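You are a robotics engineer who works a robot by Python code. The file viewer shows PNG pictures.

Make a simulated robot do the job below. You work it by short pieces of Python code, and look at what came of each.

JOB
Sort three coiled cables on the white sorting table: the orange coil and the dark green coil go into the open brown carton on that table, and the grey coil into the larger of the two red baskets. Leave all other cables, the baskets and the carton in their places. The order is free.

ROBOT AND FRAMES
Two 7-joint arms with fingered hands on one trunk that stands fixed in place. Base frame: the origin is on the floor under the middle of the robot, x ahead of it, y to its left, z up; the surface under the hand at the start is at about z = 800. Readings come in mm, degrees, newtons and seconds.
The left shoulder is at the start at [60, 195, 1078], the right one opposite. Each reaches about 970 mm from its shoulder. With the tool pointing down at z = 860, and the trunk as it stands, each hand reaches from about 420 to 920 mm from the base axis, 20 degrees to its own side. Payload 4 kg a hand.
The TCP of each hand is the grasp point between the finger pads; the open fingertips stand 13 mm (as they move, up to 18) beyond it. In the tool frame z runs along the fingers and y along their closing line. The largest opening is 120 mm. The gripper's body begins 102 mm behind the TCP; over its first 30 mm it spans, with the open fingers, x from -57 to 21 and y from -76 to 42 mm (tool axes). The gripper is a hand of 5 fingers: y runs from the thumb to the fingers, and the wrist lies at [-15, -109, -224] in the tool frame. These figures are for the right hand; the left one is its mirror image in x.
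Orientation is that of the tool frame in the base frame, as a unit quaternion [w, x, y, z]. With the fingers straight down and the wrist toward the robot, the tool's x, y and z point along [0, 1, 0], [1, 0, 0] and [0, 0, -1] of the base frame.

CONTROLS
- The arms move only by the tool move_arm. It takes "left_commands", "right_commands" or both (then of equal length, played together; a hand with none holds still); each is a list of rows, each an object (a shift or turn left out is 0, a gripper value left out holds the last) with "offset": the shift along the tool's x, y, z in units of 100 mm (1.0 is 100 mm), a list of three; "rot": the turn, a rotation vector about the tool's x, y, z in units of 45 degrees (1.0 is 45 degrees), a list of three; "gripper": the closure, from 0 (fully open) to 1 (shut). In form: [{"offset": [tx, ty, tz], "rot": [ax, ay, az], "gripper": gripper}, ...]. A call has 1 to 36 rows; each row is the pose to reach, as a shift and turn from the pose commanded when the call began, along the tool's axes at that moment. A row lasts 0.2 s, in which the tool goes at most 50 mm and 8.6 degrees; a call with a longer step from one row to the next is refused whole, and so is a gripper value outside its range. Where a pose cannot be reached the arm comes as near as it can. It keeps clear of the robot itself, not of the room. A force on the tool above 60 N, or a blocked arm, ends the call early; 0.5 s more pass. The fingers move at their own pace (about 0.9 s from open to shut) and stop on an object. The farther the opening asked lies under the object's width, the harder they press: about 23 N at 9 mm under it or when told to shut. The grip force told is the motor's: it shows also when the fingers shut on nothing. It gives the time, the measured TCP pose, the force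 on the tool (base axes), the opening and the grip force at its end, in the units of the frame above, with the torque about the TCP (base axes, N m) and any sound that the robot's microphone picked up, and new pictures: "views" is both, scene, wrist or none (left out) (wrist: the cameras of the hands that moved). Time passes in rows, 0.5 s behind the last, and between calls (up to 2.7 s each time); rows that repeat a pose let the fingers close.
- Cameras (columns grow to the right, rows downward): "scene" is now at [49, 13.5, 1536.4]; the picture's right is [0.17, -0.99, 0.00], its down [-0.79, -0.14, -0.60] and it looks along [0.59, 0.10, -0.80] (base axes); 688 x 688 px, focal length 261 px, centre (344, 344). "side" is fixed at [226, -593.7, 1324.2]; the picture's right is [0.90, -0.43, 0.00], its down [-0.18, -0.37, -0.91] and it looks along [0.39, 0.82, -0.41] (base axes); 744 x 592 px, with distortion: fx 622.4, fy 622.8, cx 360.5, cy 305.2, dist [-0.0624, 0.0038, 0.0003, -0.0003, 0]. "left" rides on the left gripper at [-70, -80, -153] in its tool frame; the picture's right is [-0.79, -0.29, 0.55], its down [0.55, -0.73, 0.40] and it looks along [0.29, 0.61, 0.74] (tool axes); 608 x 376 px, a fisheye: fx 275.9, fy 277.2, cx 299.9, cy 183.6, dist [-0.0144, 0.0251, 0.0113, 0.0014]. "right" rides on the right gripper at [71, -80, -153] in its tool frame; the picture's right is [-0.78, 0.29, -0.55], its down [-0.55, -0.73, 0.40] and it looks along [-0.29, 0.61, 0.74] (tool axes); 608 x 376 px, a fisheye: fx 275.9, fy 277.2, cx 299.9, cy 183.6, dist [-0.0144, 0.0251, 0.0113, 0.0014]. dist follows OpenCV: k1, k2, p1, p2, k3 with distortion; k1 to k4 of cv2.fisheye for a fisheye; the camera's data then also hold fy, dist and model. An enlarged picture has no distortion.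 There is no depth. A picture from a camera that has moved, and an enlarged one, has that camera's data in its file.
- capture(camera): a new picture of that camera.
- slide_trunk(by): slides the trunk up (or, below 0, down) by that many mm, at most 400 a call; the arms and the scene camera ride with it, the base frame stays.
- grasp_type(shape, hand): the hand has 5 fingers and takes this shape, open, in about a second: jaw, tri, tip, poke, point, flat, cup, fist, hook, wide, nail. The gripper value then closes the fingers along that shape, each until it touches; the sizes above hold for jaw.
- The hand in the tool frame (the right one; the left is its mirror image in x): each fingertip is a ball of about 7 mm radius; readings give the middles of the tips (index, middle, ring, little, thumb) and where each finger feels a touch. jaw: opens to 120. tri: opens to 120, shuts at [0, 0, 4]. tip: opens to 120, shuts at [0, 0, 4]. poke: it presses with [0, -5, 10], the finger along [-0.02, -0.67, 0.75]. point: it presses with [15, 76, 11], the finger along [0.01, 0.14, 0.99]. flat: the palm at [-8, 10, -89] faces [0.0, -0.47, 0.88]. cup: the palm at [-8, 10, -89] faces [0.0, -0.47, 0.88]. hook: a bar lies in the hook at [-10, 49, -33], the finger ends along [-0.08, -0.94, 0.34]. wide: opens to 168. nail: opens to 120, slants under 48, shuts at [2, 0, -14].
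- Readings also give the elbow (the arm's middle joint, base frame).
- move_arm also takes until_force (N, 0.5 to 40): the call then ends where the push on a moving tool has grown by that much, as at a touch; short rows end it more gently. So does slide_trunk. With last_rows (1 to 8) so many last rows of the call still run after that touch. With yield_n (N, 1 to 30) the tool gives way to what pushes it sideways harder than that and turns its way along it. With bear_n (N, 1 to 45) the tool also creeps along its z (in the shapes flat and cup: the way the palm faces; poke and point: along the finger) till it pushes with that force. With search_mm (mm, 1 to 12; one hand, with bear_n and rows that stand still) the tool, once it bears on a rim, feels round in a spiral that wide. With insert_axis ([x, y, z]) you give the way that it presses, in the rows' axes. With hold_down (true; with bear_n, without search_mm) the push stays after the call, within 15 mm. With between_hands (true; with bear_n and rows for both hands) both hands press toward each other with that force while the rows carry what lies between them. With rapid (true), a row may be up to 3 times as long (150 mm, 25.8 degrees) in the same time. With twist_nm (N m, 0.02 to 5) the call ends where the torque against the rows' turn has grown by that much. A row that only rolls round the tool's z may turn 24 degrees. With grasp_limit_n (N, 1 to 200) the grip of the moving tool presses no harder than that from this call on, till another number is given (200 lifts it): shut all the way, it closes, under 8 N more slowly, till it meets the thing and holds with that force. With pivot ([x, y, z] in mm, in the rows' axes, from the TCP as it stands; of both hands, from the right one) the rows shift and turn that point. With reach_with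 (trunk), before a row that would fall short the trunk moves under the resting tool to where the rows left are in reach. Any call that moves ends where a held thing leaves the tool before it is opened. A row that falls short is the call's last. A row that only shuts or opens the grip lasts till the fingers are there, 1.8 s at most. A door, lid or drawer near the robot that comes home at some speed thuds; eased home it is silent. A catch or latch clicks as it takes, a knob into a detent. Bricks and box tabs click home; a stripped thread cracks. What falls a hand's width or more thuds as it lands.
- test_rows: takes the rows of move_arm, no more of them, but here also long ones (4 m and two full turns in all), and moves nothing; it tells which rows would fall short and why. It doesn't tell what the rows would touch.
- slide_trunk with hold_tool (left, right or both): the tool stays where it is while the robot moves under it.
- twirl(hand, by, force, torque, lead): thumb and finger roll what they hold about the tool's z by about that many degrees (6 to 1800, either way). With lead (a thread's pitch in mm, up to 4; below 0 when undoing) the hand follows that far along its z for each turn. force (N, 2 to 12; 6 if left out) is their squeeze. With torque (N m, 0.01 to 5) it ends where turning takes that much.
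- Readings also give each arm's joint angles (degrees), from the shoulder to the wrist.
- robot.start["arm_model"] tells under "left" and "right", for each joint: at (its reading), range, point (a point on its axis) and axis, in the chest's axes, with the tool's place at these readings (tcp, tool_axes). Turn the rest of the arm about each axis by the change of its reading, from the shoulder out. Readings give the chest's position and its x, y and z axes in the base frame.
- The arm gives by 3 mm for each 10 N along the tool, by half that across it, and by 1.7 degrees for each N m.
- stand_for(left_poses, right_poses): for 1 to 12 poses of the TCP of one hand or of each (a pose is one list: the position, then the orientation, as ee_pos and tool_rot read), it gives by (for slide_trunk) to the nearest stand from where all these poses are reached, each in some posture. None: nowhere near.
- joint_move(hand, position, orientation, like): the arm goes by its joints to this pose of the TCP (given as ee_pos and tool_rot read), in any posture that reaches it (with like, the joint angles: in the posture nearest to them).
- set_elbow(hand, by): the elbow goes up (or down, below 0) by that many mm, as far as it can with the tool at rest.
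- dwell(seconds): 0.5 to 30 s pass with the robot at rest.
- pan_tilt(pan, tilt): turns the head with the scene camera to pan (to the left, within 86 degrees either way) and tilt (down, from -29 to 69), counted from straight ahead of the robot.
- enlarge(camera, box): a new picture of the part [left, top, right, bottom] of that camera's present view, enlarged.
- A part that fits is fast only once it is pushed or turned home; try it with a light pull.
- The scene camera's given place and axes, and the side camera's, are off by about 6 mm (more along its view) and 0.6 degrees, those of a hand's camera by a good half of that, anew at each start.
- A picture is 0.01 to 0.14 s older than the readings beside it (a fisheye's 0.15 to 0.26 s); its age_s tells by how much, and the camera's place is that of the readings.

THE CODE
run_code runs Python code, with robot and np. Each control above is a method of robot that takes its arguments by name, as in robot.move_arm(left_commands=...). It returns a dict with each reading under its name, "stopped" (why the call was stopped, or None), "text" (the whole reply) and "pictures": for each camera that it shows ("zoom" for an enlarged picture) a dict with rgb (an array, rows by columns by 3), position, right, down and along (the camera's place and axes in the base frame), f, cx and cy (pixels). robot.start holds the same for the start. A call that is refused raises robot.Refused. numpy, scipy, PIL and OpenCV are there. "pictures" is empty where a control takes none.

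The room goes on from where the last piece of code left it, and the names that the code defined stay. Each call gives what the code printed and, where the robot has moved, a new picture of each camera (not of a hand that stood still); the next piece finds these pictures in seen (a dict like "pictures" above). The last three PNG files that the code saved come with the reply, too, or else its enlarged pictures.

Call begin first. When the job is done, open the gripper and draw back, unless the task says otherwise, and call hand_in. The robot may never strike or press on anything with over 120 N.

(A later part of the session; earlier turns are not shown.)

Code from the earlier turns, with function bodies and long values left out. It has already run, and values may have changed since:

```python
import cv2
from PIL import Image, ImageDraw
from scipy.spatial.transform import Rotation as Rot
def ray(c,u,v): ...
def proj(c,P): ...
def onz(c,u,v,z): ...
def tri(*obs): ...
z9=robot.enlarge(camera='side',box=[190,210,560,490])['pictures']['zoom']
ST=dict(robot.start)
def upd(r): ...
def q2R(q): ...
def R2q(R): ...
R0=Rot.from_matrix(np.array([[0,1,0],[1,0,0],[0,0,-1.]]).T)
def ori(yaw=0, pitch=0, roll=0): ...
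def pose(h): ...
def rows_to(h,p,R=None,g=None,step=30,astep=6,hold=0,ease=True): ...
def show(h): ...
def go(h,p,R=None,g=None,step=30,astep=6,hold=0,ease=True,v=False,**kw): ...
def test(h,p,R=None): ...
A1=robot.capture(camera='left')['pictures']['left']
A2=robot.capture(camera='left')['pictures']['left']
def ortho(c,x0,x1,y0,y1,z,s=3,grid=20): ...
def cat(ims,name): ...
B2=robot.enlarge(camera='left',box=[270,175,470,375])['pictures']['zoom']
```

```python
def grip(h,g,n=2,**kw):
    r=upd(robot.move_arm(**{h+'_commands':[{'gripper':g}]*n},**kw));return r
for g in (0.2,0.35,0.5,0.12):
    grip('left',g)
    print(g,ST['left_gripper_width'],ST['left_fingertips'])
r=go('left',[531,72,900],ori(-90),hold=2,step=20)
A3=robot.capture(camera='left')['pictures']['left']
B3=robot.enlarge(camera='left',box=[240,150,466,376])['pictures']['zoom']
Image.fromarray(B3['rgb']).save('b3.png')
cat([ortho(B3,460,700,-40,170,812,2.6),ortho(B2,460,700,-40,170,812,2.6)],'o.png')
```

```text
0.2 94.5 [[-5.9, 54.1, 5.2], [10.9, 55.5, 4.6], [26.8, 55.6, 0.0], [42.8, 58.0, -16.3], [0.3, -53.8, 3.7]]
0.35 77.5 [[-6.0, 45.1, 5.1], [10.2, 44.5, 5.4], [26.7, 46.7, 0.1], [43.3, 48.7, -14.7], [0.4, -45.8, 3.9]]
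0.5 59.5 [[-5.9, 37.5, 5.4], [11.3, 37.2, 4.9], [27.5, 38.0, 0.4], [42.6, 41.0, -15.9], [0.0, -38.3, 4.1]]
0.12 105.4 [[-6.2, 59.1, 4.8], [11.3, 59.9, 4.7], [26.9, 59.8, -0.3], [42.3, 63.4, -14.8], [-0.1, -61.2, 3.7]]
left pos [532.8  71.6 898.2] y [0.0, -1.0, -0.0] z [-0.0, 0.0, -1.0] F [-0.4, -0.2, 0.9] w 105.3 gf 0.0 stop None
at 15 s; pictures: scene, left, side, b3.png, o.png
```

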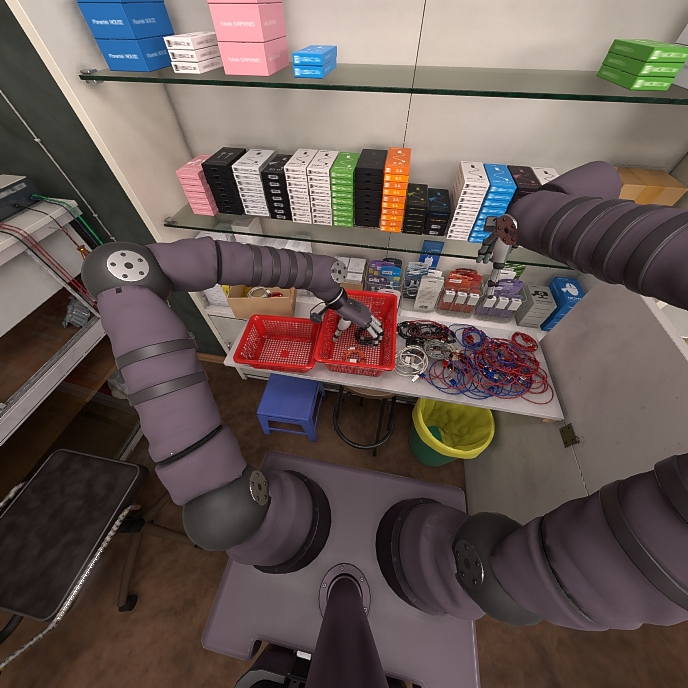

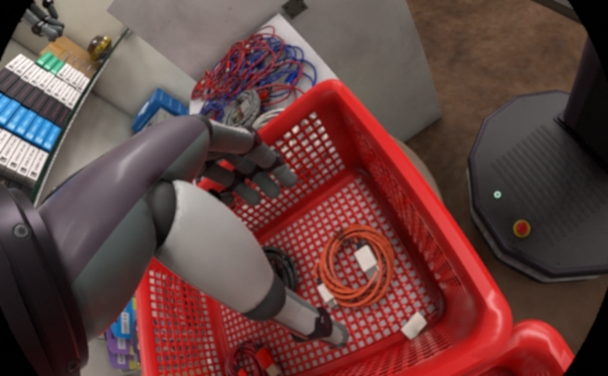

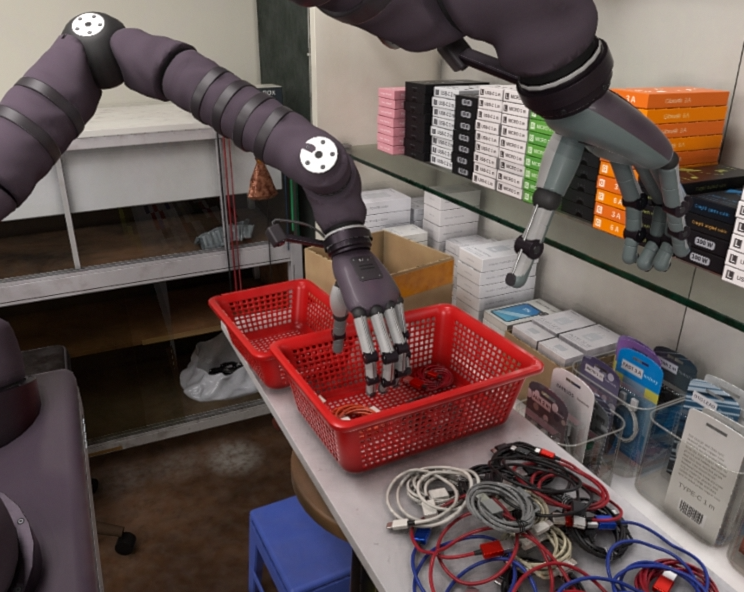

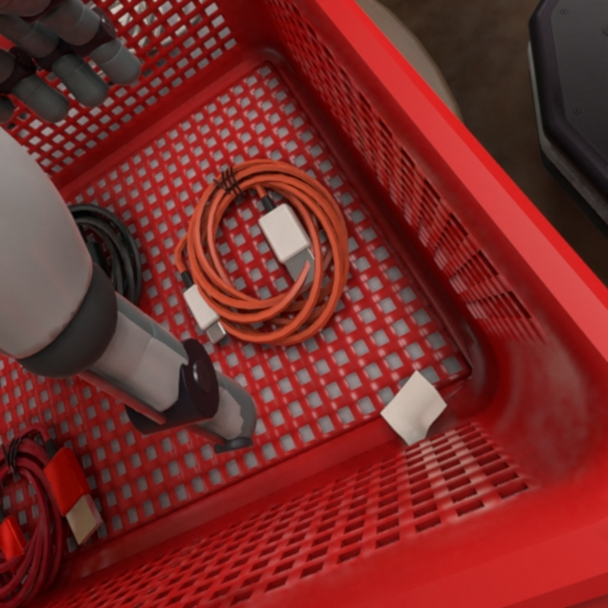

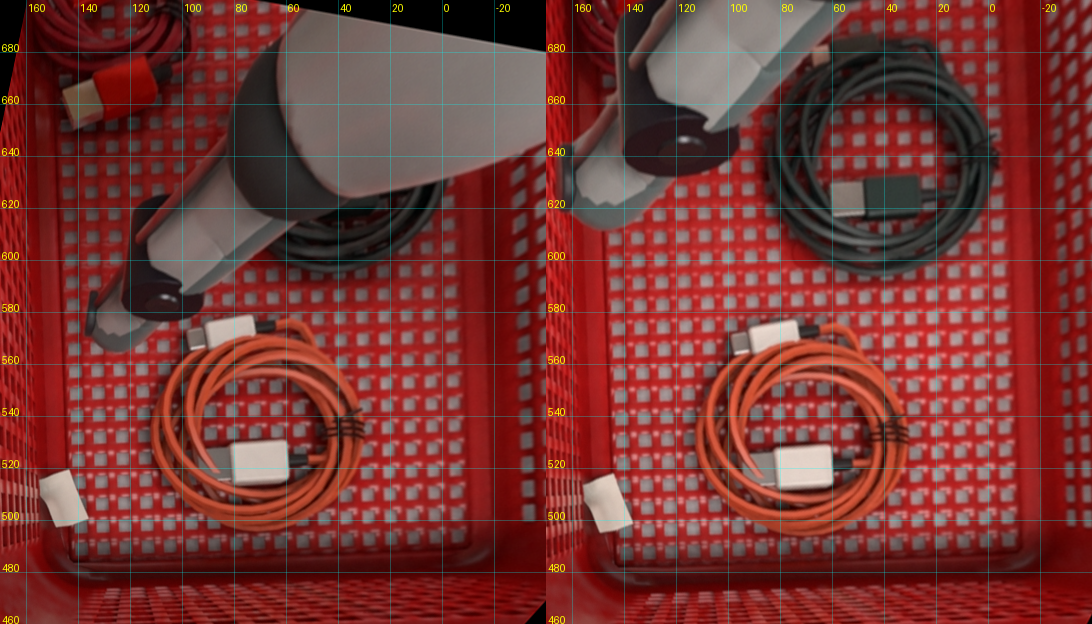

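```python
r=go('left',[531,72,845],ori(-90),hold=1,step=12,until_force=4)
r=go('left',[531,72,808],ori(-90),step=3,ease=False,until_force=2.5,v=True)
B4=robot.enlarge(camera='left',box=[220,120,440,376])['pictures']['zoom']
```

```text
left pos [530.6  73.  847.2] y [0.0, -1.0, -0.0] z [-0.0, 0.0, -1.0] F [-0.8, 0.8, -0.5] w 105.3 gf 0.1 stop None
time_s: 20.9
left_ee_pos: [530.6, 73.0, 813.8]
left_tool_rot: [0.0, 1.0, 0.001, 0.001]
left_ft_force: [-0.3, -0.3, 0.4]
left_moment: [-0.02, 0.0, 0.02]
left_gripper_width: 105.3
left_grip_force: 0.0
left_shape: jaw
left_fingertips: [[-6.2, 59.1, 4.8], [10.7, 59.8, 4.3], [26.9, 59.8, -0.3], [42.3, 63.4, -14.8], [-0.1, -61.2, 3.7]]
left_touch: [-, [9.2, 59.7, 13.0], -, -, -]
left_joint angles: [27.3, 46.1, 42.8, 111.7, -24.1, 31.6, -64.5]
left_elbow: [315.5, 367.0, 1253.2]
right_ee_pos: [607.0, -224.8, 1133.4]
right_tool_rot: [0.0, 0.707, 0.707, -0.001]
right_ft_force: [0.3, -0.8, 0.2]
right_moment: [-0.01, -0.01, -0.01]
right_gripper_width: 119.7
right_grip_force: 0.0
right_shape: jaw
right_fingertips: [[5.3, 67.4, 4.4], [-10.6, 67.1, 4.9], [-27.8, 67.7, 0.5], [-43.5, 68.4, -18.0], [0.0, -67.7, 1.8]]
right_joint angles: [-9.4, 6.8, 4.3, 106.5, -40.8, 39.5, 32.7]
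right_elbow: [137.5, -297.8, 1407.8]
left joints allow a turn about the tool's z of: [160.0, -120.0]
trunk travel left (down, up): [-500.0, 90.0]
chest position: [1.5, -0.0, 1078.9]
chest axes: [[1.0, 0.0, -0.0019], [0.0, 1.0, 0.0], [0.0019, 0.0, 1.0]]
head pan, tilt: [9.7, 53.1]
stopped in row 13 (left hand): the force on the tool changed by as much as was asked; the commanded pose now lies on the row's line, as far along as the tool got
at 21 s; pictures: scene, left, side, 034_zoom.png
```

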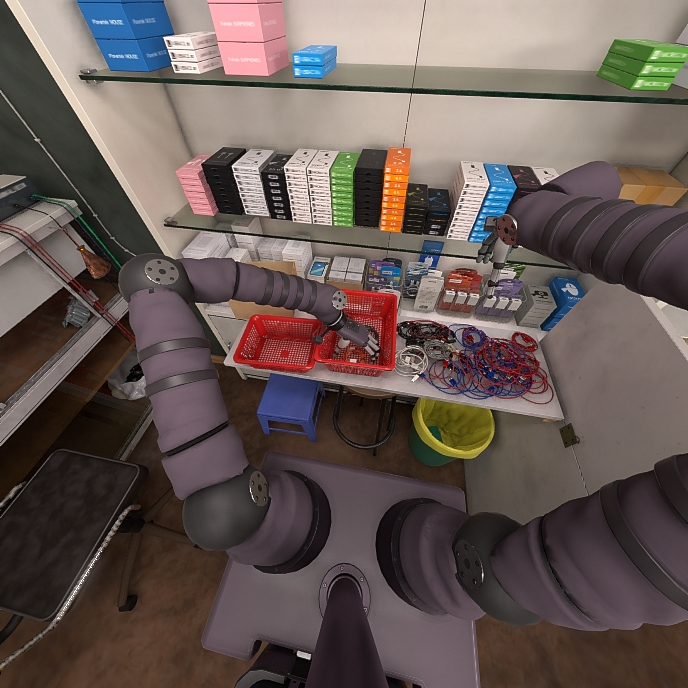

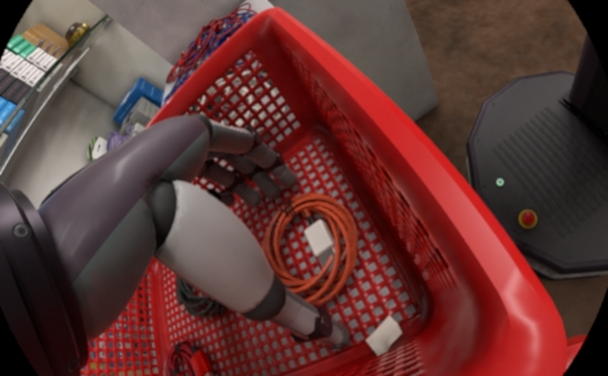

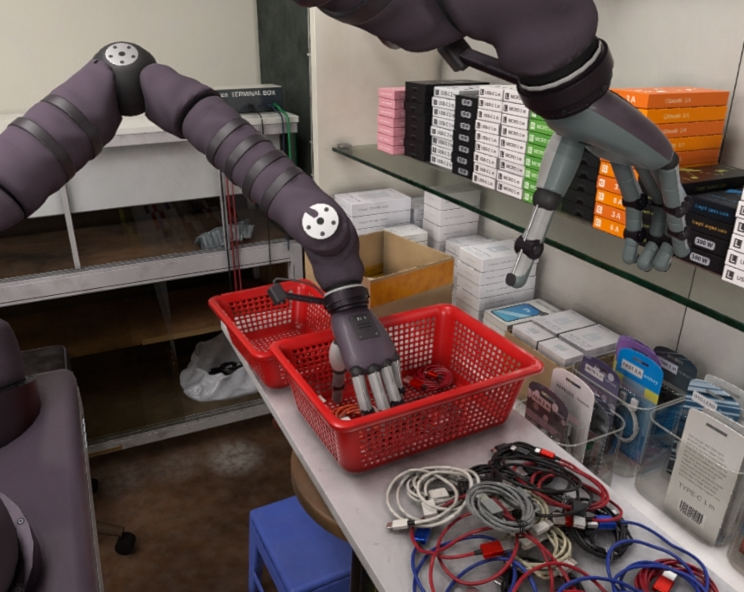

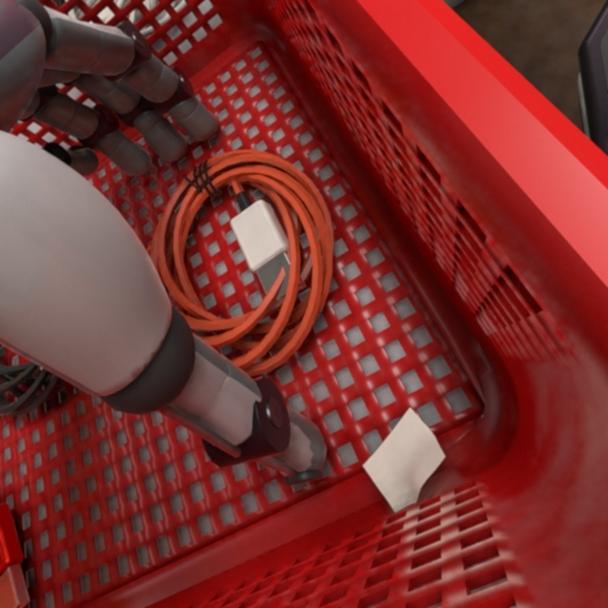

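```python
upd(robot.move_arm(left_commands=[{'offset':[0,0,-0.015]}]*2))
for g in (0.25,0.32):
    r=grip('left',g,grasp_limit_n=10);show('left');print(ST.get('left_touch'))
r=grip('left',0.6,3,grasp_limit_n=10);show('left');print(ST['left_fingertips'],ST.get('left_touch'))
B4=robot.enlarge(camera='left',box=[220,120,440,376])['pictures']['zoom']
```

```text
left pos [531.1  73.2 817. ] y [0.0, -1.0, -0.0] z [-0.0, 0.0, -1.0] F [-0.3, 0.1, -0.3] w 87.8 gf 0.0 stop None
[None, [9.2, 59.7, 13.0], None, None, None]
left pos [531.1  73.2 817. ] y [0.0, -1.0, -0.0] z [-0.0, 0.0, -1.0] F [0.4, 0.3, 0.1] w 81.0 gf 0.0 stop None
[None, [9.2, 59.7, 13.0], None, None, None]
left pos [531.3  72.4 818.1] y [0.0, -1.0, -0.0] z [0.0, 0.0, -1.0] F [0.0, -0.6, 2.3] w 72.4 gf 10.1 stop None
[[-5.7, 43.7, 3.9], [11.4, 44.3, 4.0], [26.7, 39.5, 0.1], [42.4, 40.6, -15.1], [0.5, -43.4, 4.0]] [[-5.4, 40.0, 5.1], [10.2, 38.9, 5.1], None, None, [-0.5, -39.4, 5.4]]
at 25 s; pictures: scene, left, side, 040_zoom.png
```

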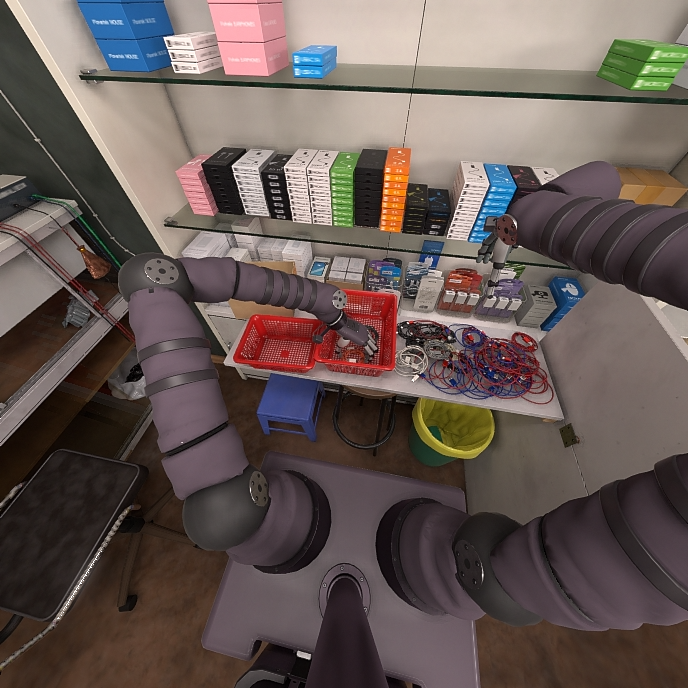

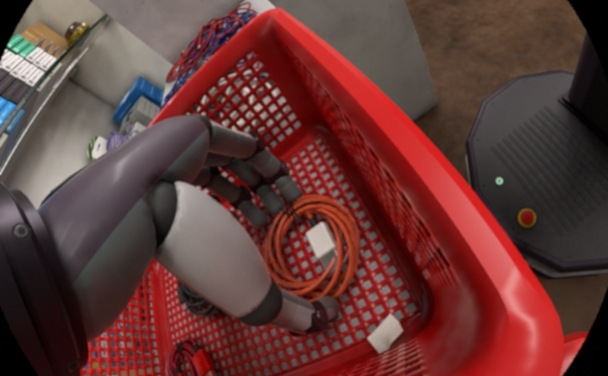

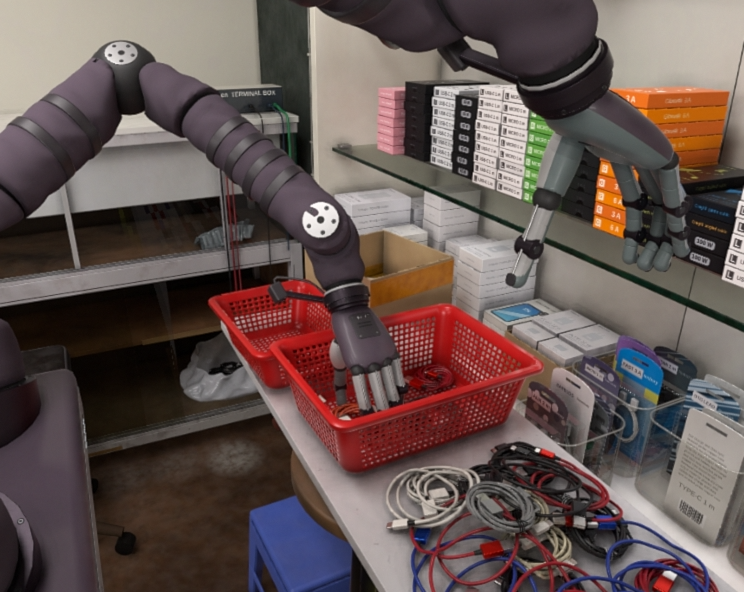

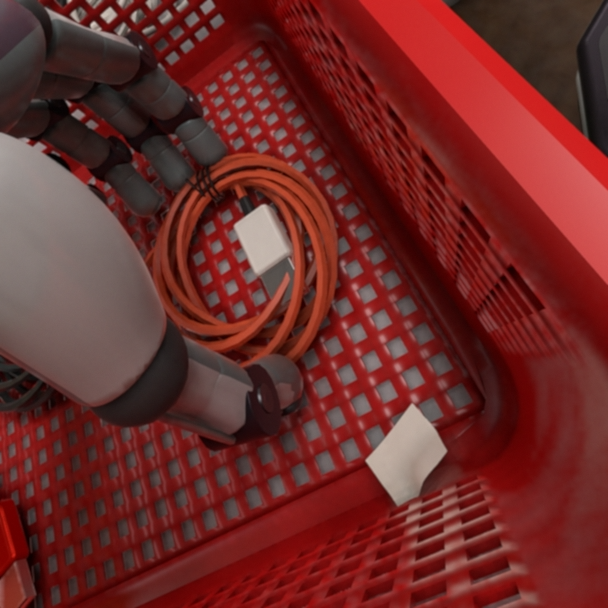

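```python
def upd(r):
    for k in ('left_touch','right_touch'): ST.pop(k,None)
    for k,v in r.items():
        if k not in('pictures','text'): ST[k]=v
    return r
r=go('left',[531,72,850],ori(-90),step=6,hold=2);print(ST.get('left_touch'))
B4=robot.enlarge(camera='left',box=[220,120,440,376])['pictures']['zoom']
```

```text
left pos [529.9  72.6 836. ] y [-0.01, -1.0, 0.01] z [-0.01, -0.01, -1.0] F [0.0, -0.6, 0.5] w 45.9 gf 9.9 stop stopped in row 6 (left hand): the held thing left the tool; the commanded pose is now the measured one
None
at 27 s; pictures: scene, left, side, 043_zoom.png
```

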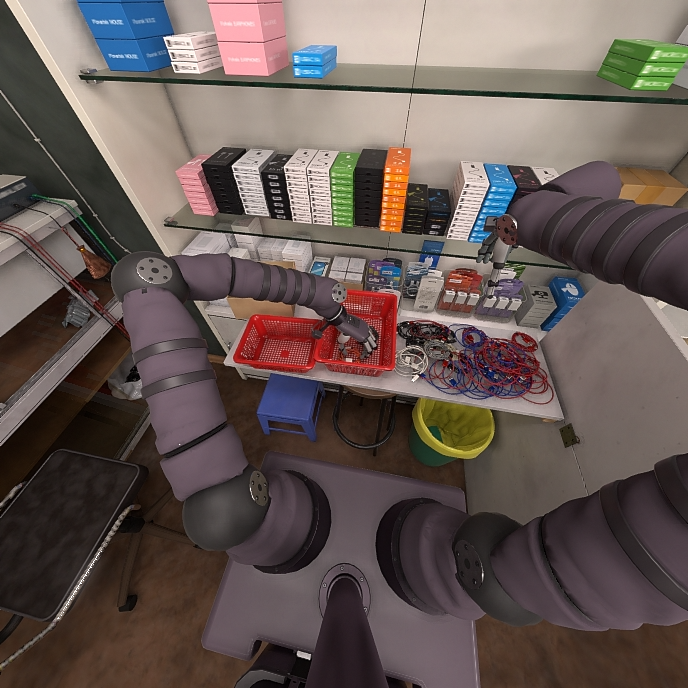

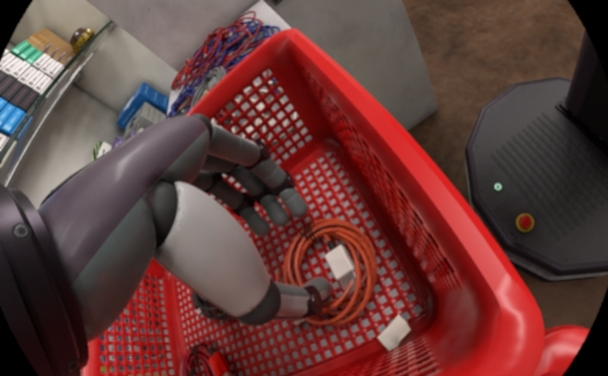

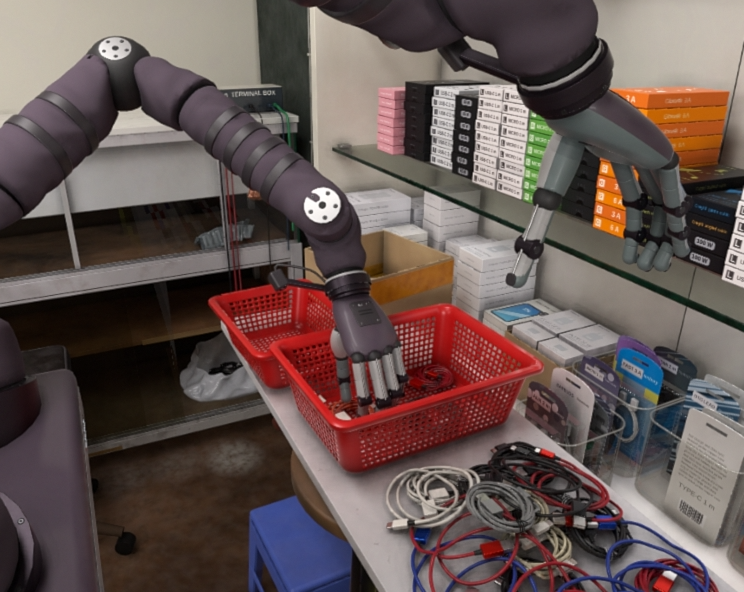

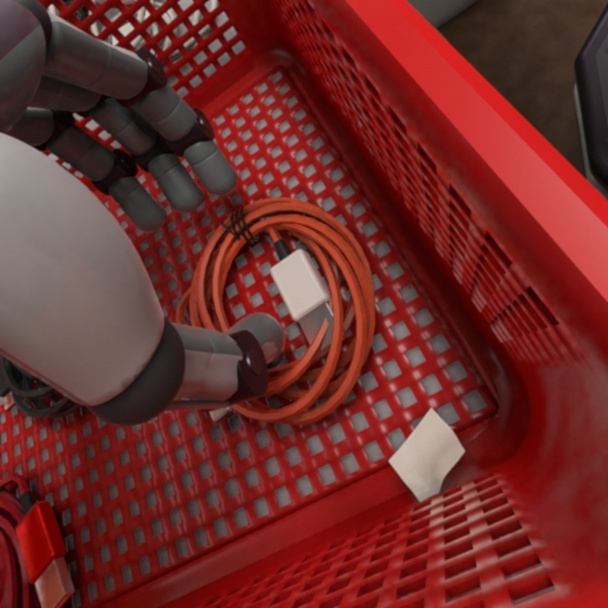

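```python
r=go('left',[531,72,860],ori(-90),step=10,hold=1)
r=grip('left',0.15,3);show('left')
B5=robot.enlarge(camera='left',box=[240,150,466,376])['pictures']['zoom']
cat([ortho(B5,470,620,-10,160,812,3.5),ortho(B3,470,620,-10,160,812,3.5)],'o.png')
```

```text
left pos [531.2  71.8 858.3] y [0.0, -1.0, -0.0] z [0.0, 0.0, -1.0] F [-0.2, 0.1, 0.1] w 46.0 gf 0.0 stop None
left pos [531.1  71.8 858.4] y [0.0, -1.0, -0.01] z [0.0, 0.01, -1.0] F [0.1, 0.6, -0.8] w 104.0 gf 0.0 stop None
at 29 s; pictures: scene, left, side, o.png
```

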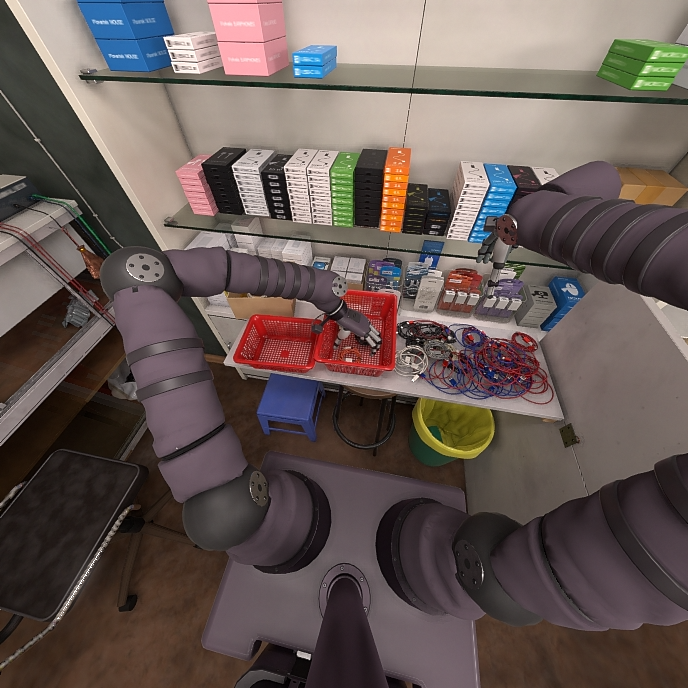

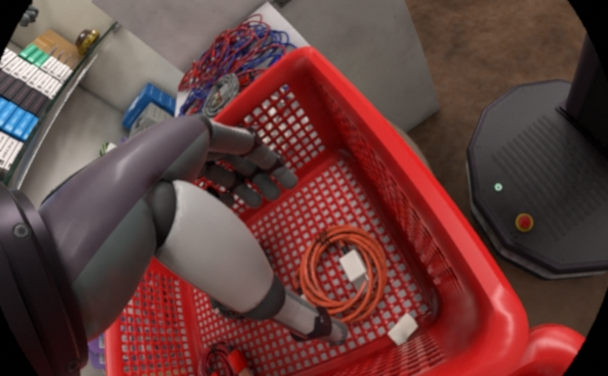

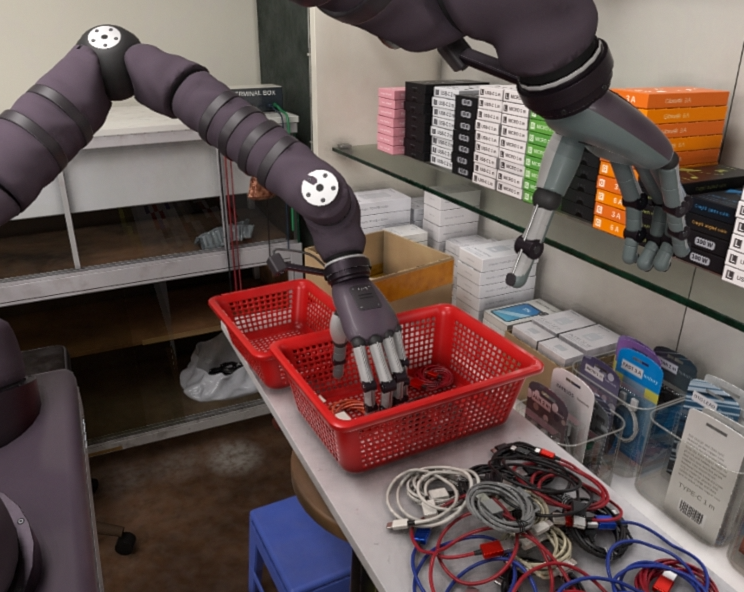

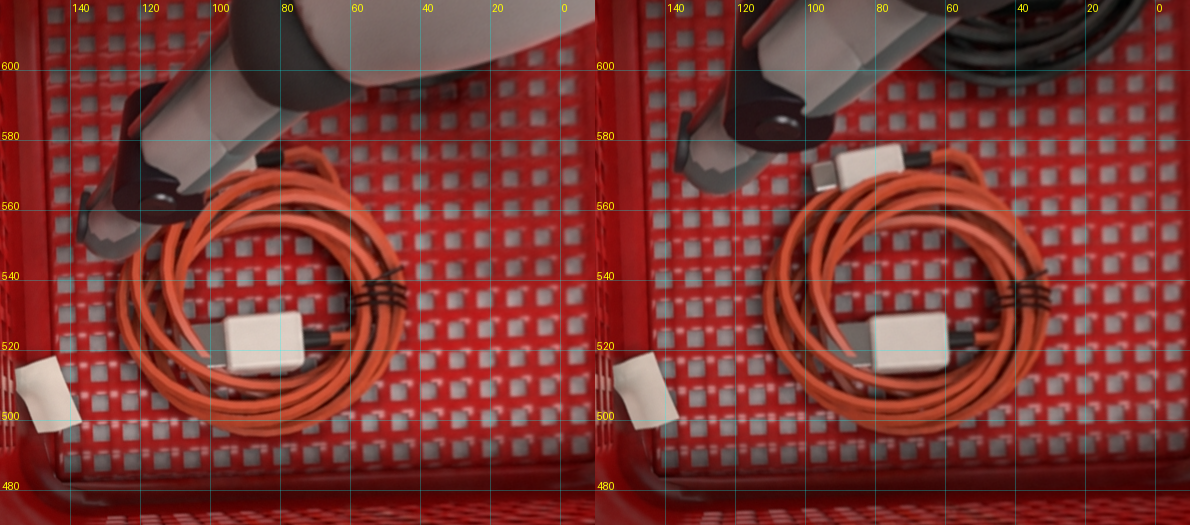

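```python
Rg=ori(-90,1)
r=go('left',[532,80,830],Rg,hold=1,step=10,until_force=4)
r=go('left',[532,80,806],Rg,step=2,ease=False,until_force=2.5);print(ST.get('left_touch'))
r=upd(robot.move_arm(left_commands=[{}]*6,bear_n=3));show('left');print(ST.get('left_touch'))
r=upd(robot.move_arm(left_commands=[{'gripper':0.5}]*4,bear_n=3,grasp_limit_n=7));show('left');print(ST['left_fingertips'],ST.get('left_touch'))
B4=robot.enlarge(camera='left',box=[220,120,440,376])['pictures']['zoom']
```

```text
left pos [532.1  78.3 831.4] y [0.0, -1.0, 0.02] z [-0.0, -0.02, -1.0] F [0.3, 1.0, 0.0] w 104.0 gf 0.0 stop None
left pos [532.6  79.5 815.3] y [0.0, -1.0, 0.02] z [0.0, -0.02, -1.0] F [-0.1, 0.7, 1.2] w 102.5 gf 0.1 stop stopped in row 11 (left hand): the force on the tool changed by as much as was asked; the commanded pose now lies on the row's line, as far along as the tool got
[None, None, None, None, [0.0, -60.6, 10.6]]
left pos [532.2  78.8 814.5] y [-0.0, -1.0, 0.02] z [0.0, -0.02, -1.0] F [1.0, -1.5, 4.3] w 105.3 gf 4.9 stop None
[None, [7.0, 57.8, 14.0], None, None, [0.0, -58.7, 10.6]]
left pos [532.3  80.5 817.5] y [0.0, -1.0, 0.01] z [0.0, -0.01, -1.0] F [-0.1, 1.0, 1.8] w 85.2 gf 7.8 stop stopped in row 4 (left hand): the held thing left the tool; the commanded pose is now the measured one
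[[-6.4, 45.5, 5.1], [11.0, 46.9, 3.7], [27.7, 45.2, 0.0], [42.2, 48.4, -14.9], [-0.2, -46.0, 5.1]] [[-4.7, 39.2, 5.7], None, None, None, [-2.9, -49.8, 11.8]]
at 37 s; pictures: scene, left, side, 053_zoom.png
```

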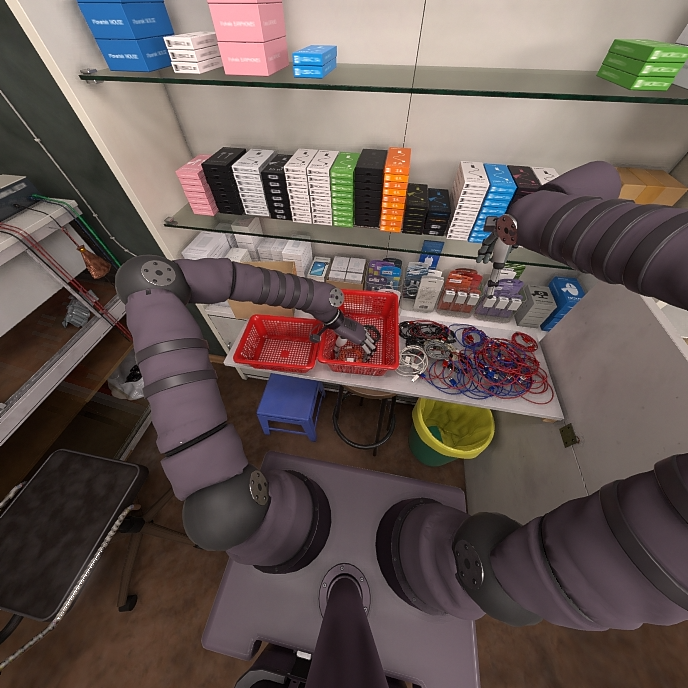

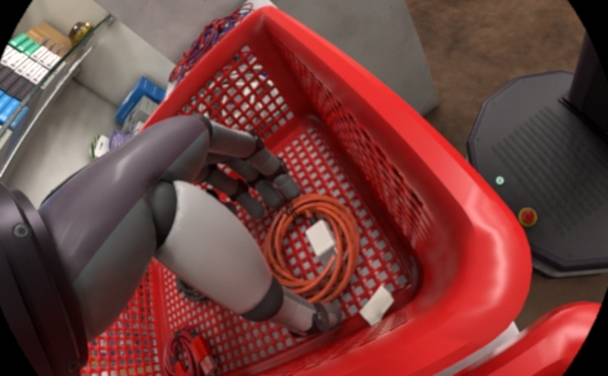

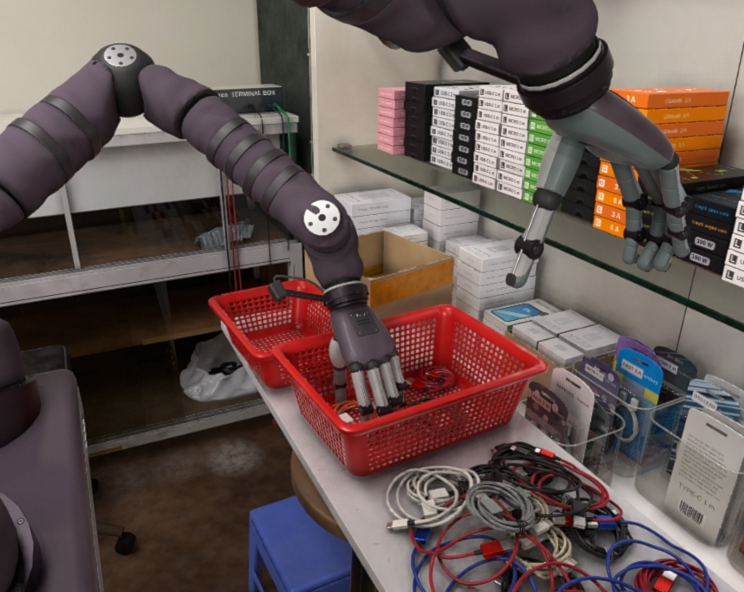

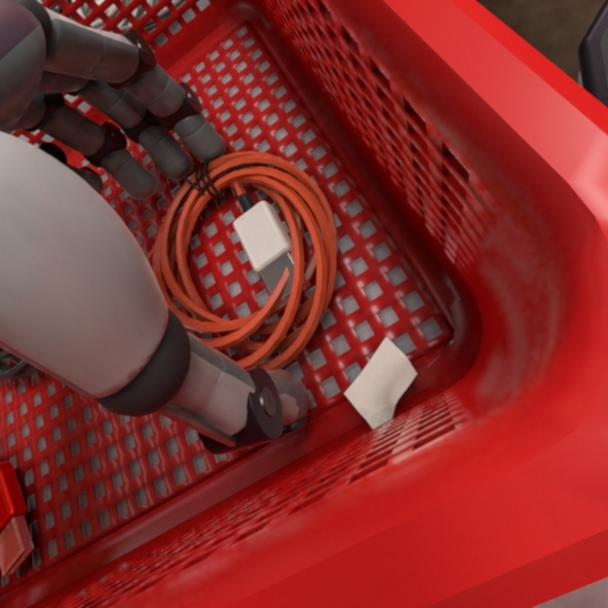

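```python
cat([ortho(B4,470,620,-10,160,803,3.5),ortho(B3,470,620,-10,160,803,3.5)],'o.png')
zs=robot.enlarge(camera='side',box=[190,210,560,490])['pictures']['zoom']
Image.fromarray(np.concatenate([zs['rgb'],z9['rgb']],1)).save('s.png')
r=upd(robot.dwell(seconds=0.5));show('left');print(ST['left_fingertips'],ST.get('left_touch'))
```

```text
left pos [532.2  80.5 817.3] y [0.0, -1.0, 0.01] z [0.0, -0.01, -1.0] F [1.0, 0.9, 1.4] w 79.6 gf 7.1 stop None
[[-5.7, 44.7, 5.3], [10.7, 45.4, 5.5], [26.9, 42.2, 0.2], [42.3, 44.3, -15.2], [-0.8, -44.7, 4.7]] [[-4.4, 39.9, 5.0], [8.9, 37.8, 4.8], None, None, [-2.5, -42.7, 6.8]]
at 37 s; pictures: scene, left, side, o.png, s.png
```

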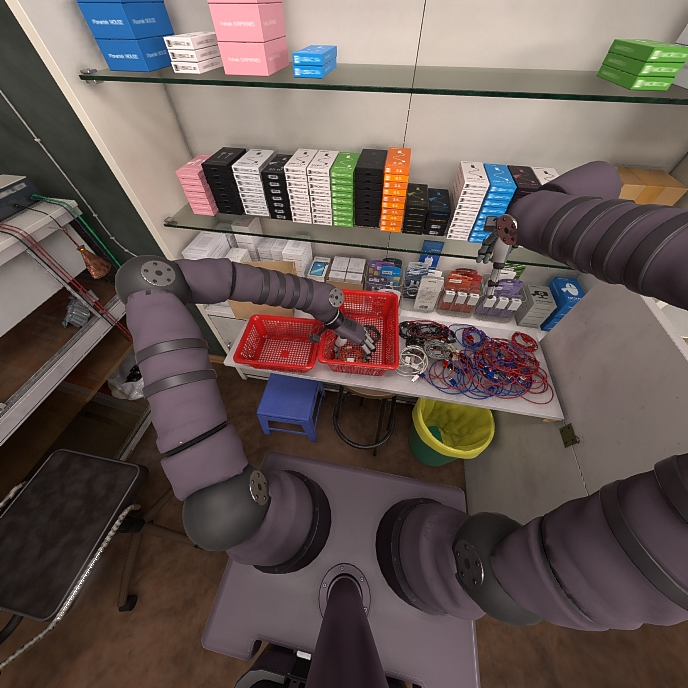

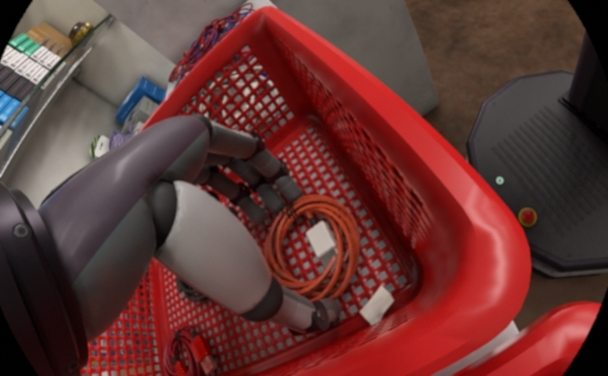

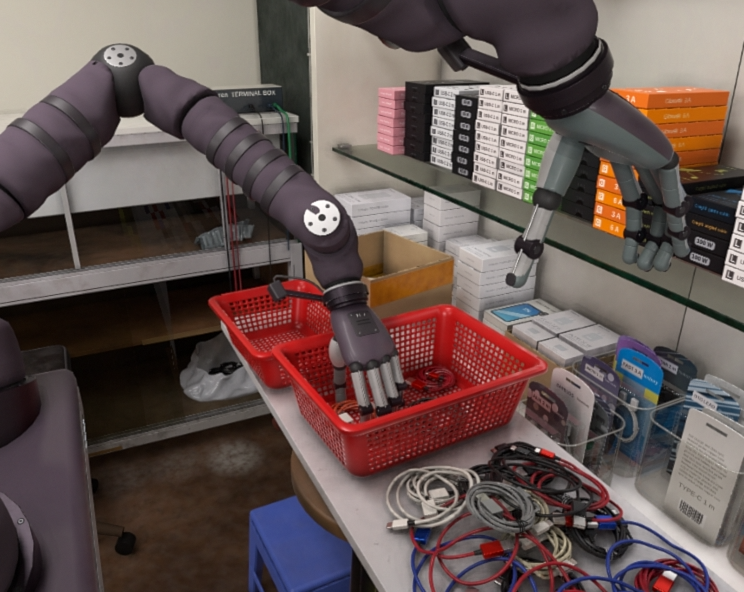

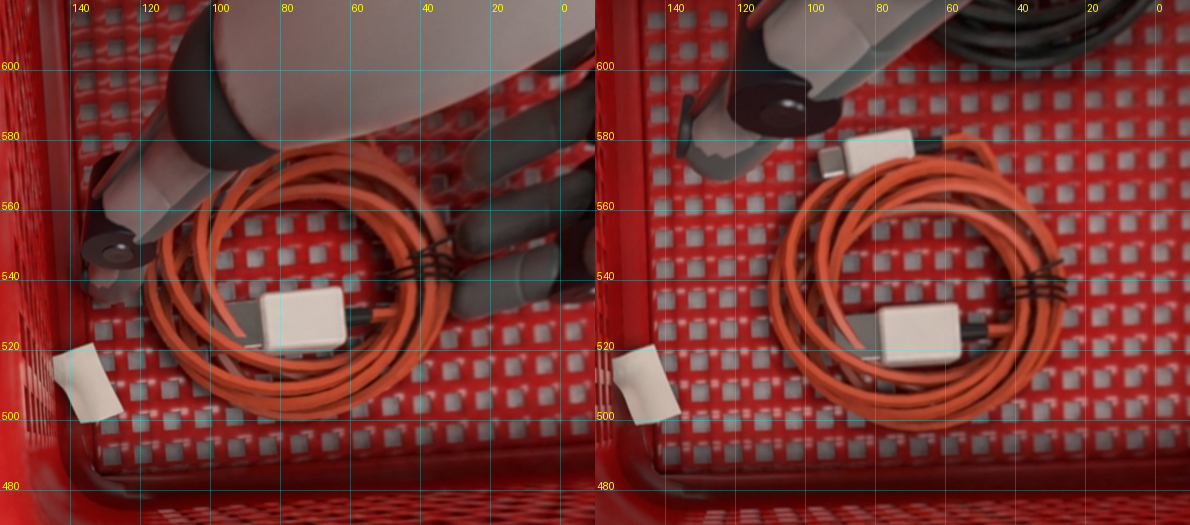

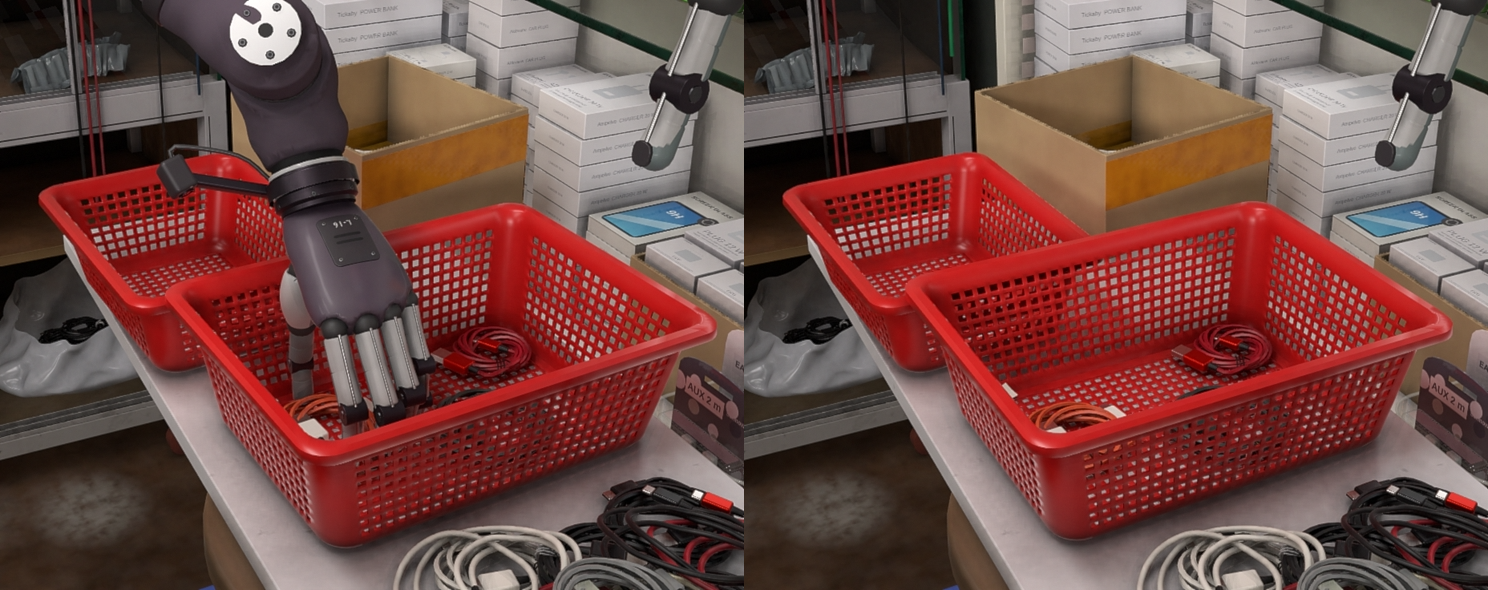

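```python
r=upd(robot.dwell(seconds=1));show('left');print(ST['left_fingertips'],ST.get('left_touch'))
p,R=pose('left')
r=go('left',p+[0,0,8],R,step=2,hold=2);print(ST['left_fingertips'],ST.get('left_touch'))
B4=robot.enlarge(camera='left',box=[220,120,440,376])['pictures']['zoom']
```

```text
left pos [532.2  80.5 817. ] y [-0.0, -1.0, 0.01] z [0.0, -0.01, -1.0] F [0.5, -0.1, 0.3] w 73.6 gf 7.0 stop None
[[-6.0, 43.6, 5.9], [11.0, 42.7, 4.1], [27.2, 38.3, 0.5], [42.1, 40.9, -15.6], [-0.5, -45.3, 4.5]] [[-4.7, 39.1, 5.1], [9.5, 38.3, 4.5], None, None, [-0.9, -40.0, 3.6]]
left pos [531.9  80.4 822.9] y [0.0, -1.0, 0.01] z [0.0, -0.01, -1.0] F [-0.1, 0.5, -0.3] w 73.5 gf 7.4 stop None
[[-6.0, 43.6, 5.9], [11.0, 42.7, 4.1], [27.4, 38.3, 0.6], [42.3, 39.4, -15.1], [1.1, -44.7, 3.7]] [[-5.2, 38.6, 6.6], [10.2, 37.7, 5.9], None, None, [-0.3, -38.2, 3.5]]
at 40 s; pictures: scene, left, side, 060_zoom.png
```

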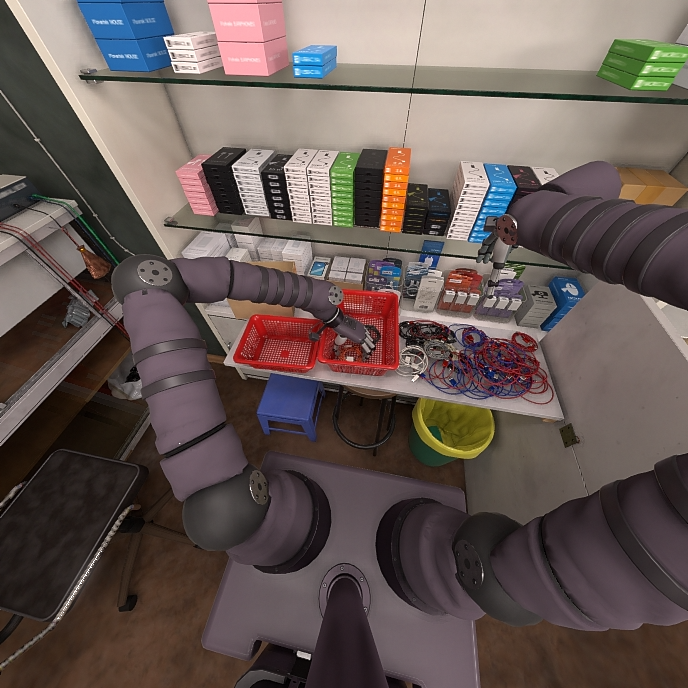

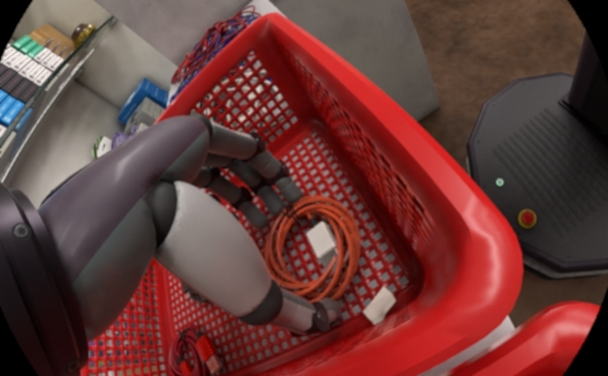

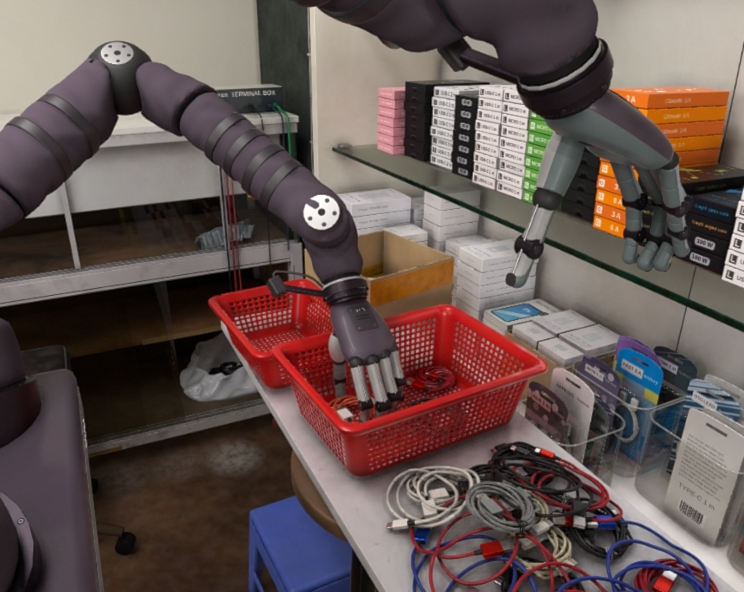

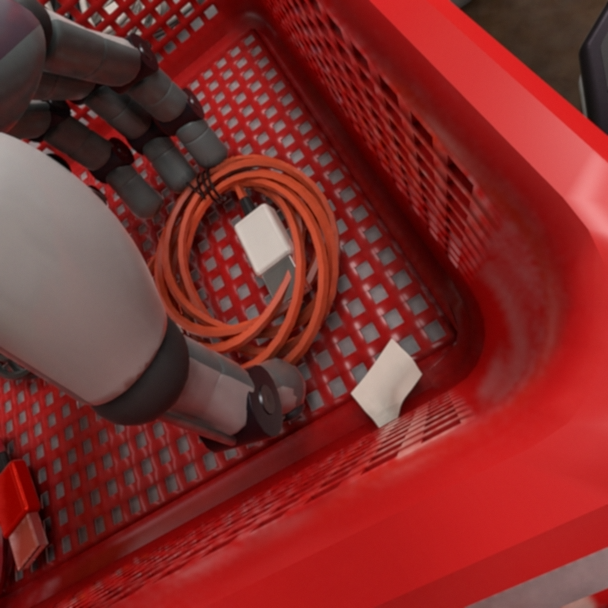

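```python
p,R=pose('left')
r=go('left',p+[0,-4,12],R,step=3,hold=2);print(ST['left_fingertips'],ST.get('left_touch'))
C1=robot.enlarge(camera='left',box=[250,160,390,340])['pictures']['zoom']
for i in range(3):
    r=upd(robot.dwell(seconds=3));show('left');print(ST.get('left_touch'))
C2=robot.enlarge(camera='left',box=[250,160,390,340])['pictures']['zoom']
Image.fromarray(np.concatenate([C1['rgb'],C2['rgb']],1)).save('s.png')
```

```text
left pos [533.1  75.9 836.6] y [-0.0, -1.0, 0.01] z [0.0, -0.01, -1.0] F [0.4, -0.6, -0.1] w 73.9 gf 7.0 stop None
[[-6.0, 43.6, 5.9], [11.0, 42.7, 4.1], [27.4, 38.3, 0.6], [42.3, 39.4, -15.1], [-0.3, -45.4, 3.7]] [[-5.4, 39.3, 6.2], [9.9, 37.5, 6.0], None, None, [-1.0, -40.1, 4.4]]
left pos [533.   76.  836.5] y [0.0, -1.0, 0.01] z [0.0, -0.01, -1.0] F [-0.8, 0.6, -0.2] w 73.9 gf 7.4 stop None
[[-5.0, 39.2, 5.2], [10.6, 38.4, 6.2], None, None, [-0.9, -40.7, 4.5]]
left pos [533.   76.  836.5] y [0.0, -1.0, 0.01] z [0.0, -0.01, -1.0] F [0.2, -0.2, -0.6] w 73.9 gf 7.1 stop None
[[-5.7, 38.5, 5.6], [9.9, 38.2, 6.4], None, None, [-1.8, -39.6, 4.2]]
left pos [533.   76.  836.5] y [0.0, -1.0, 0.01] z [0.0, -0.01, -1.0] F [0.5, 0.1, 0.0] w 73.9 gf 6.9 stop None
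[[-4.7, 39.2, 5.9], [10.0, 38.0, 5.8], None, None, [-0.9, -39.7, 4.1]]
at 51 s; pictures: scene, left, side, s.png
```

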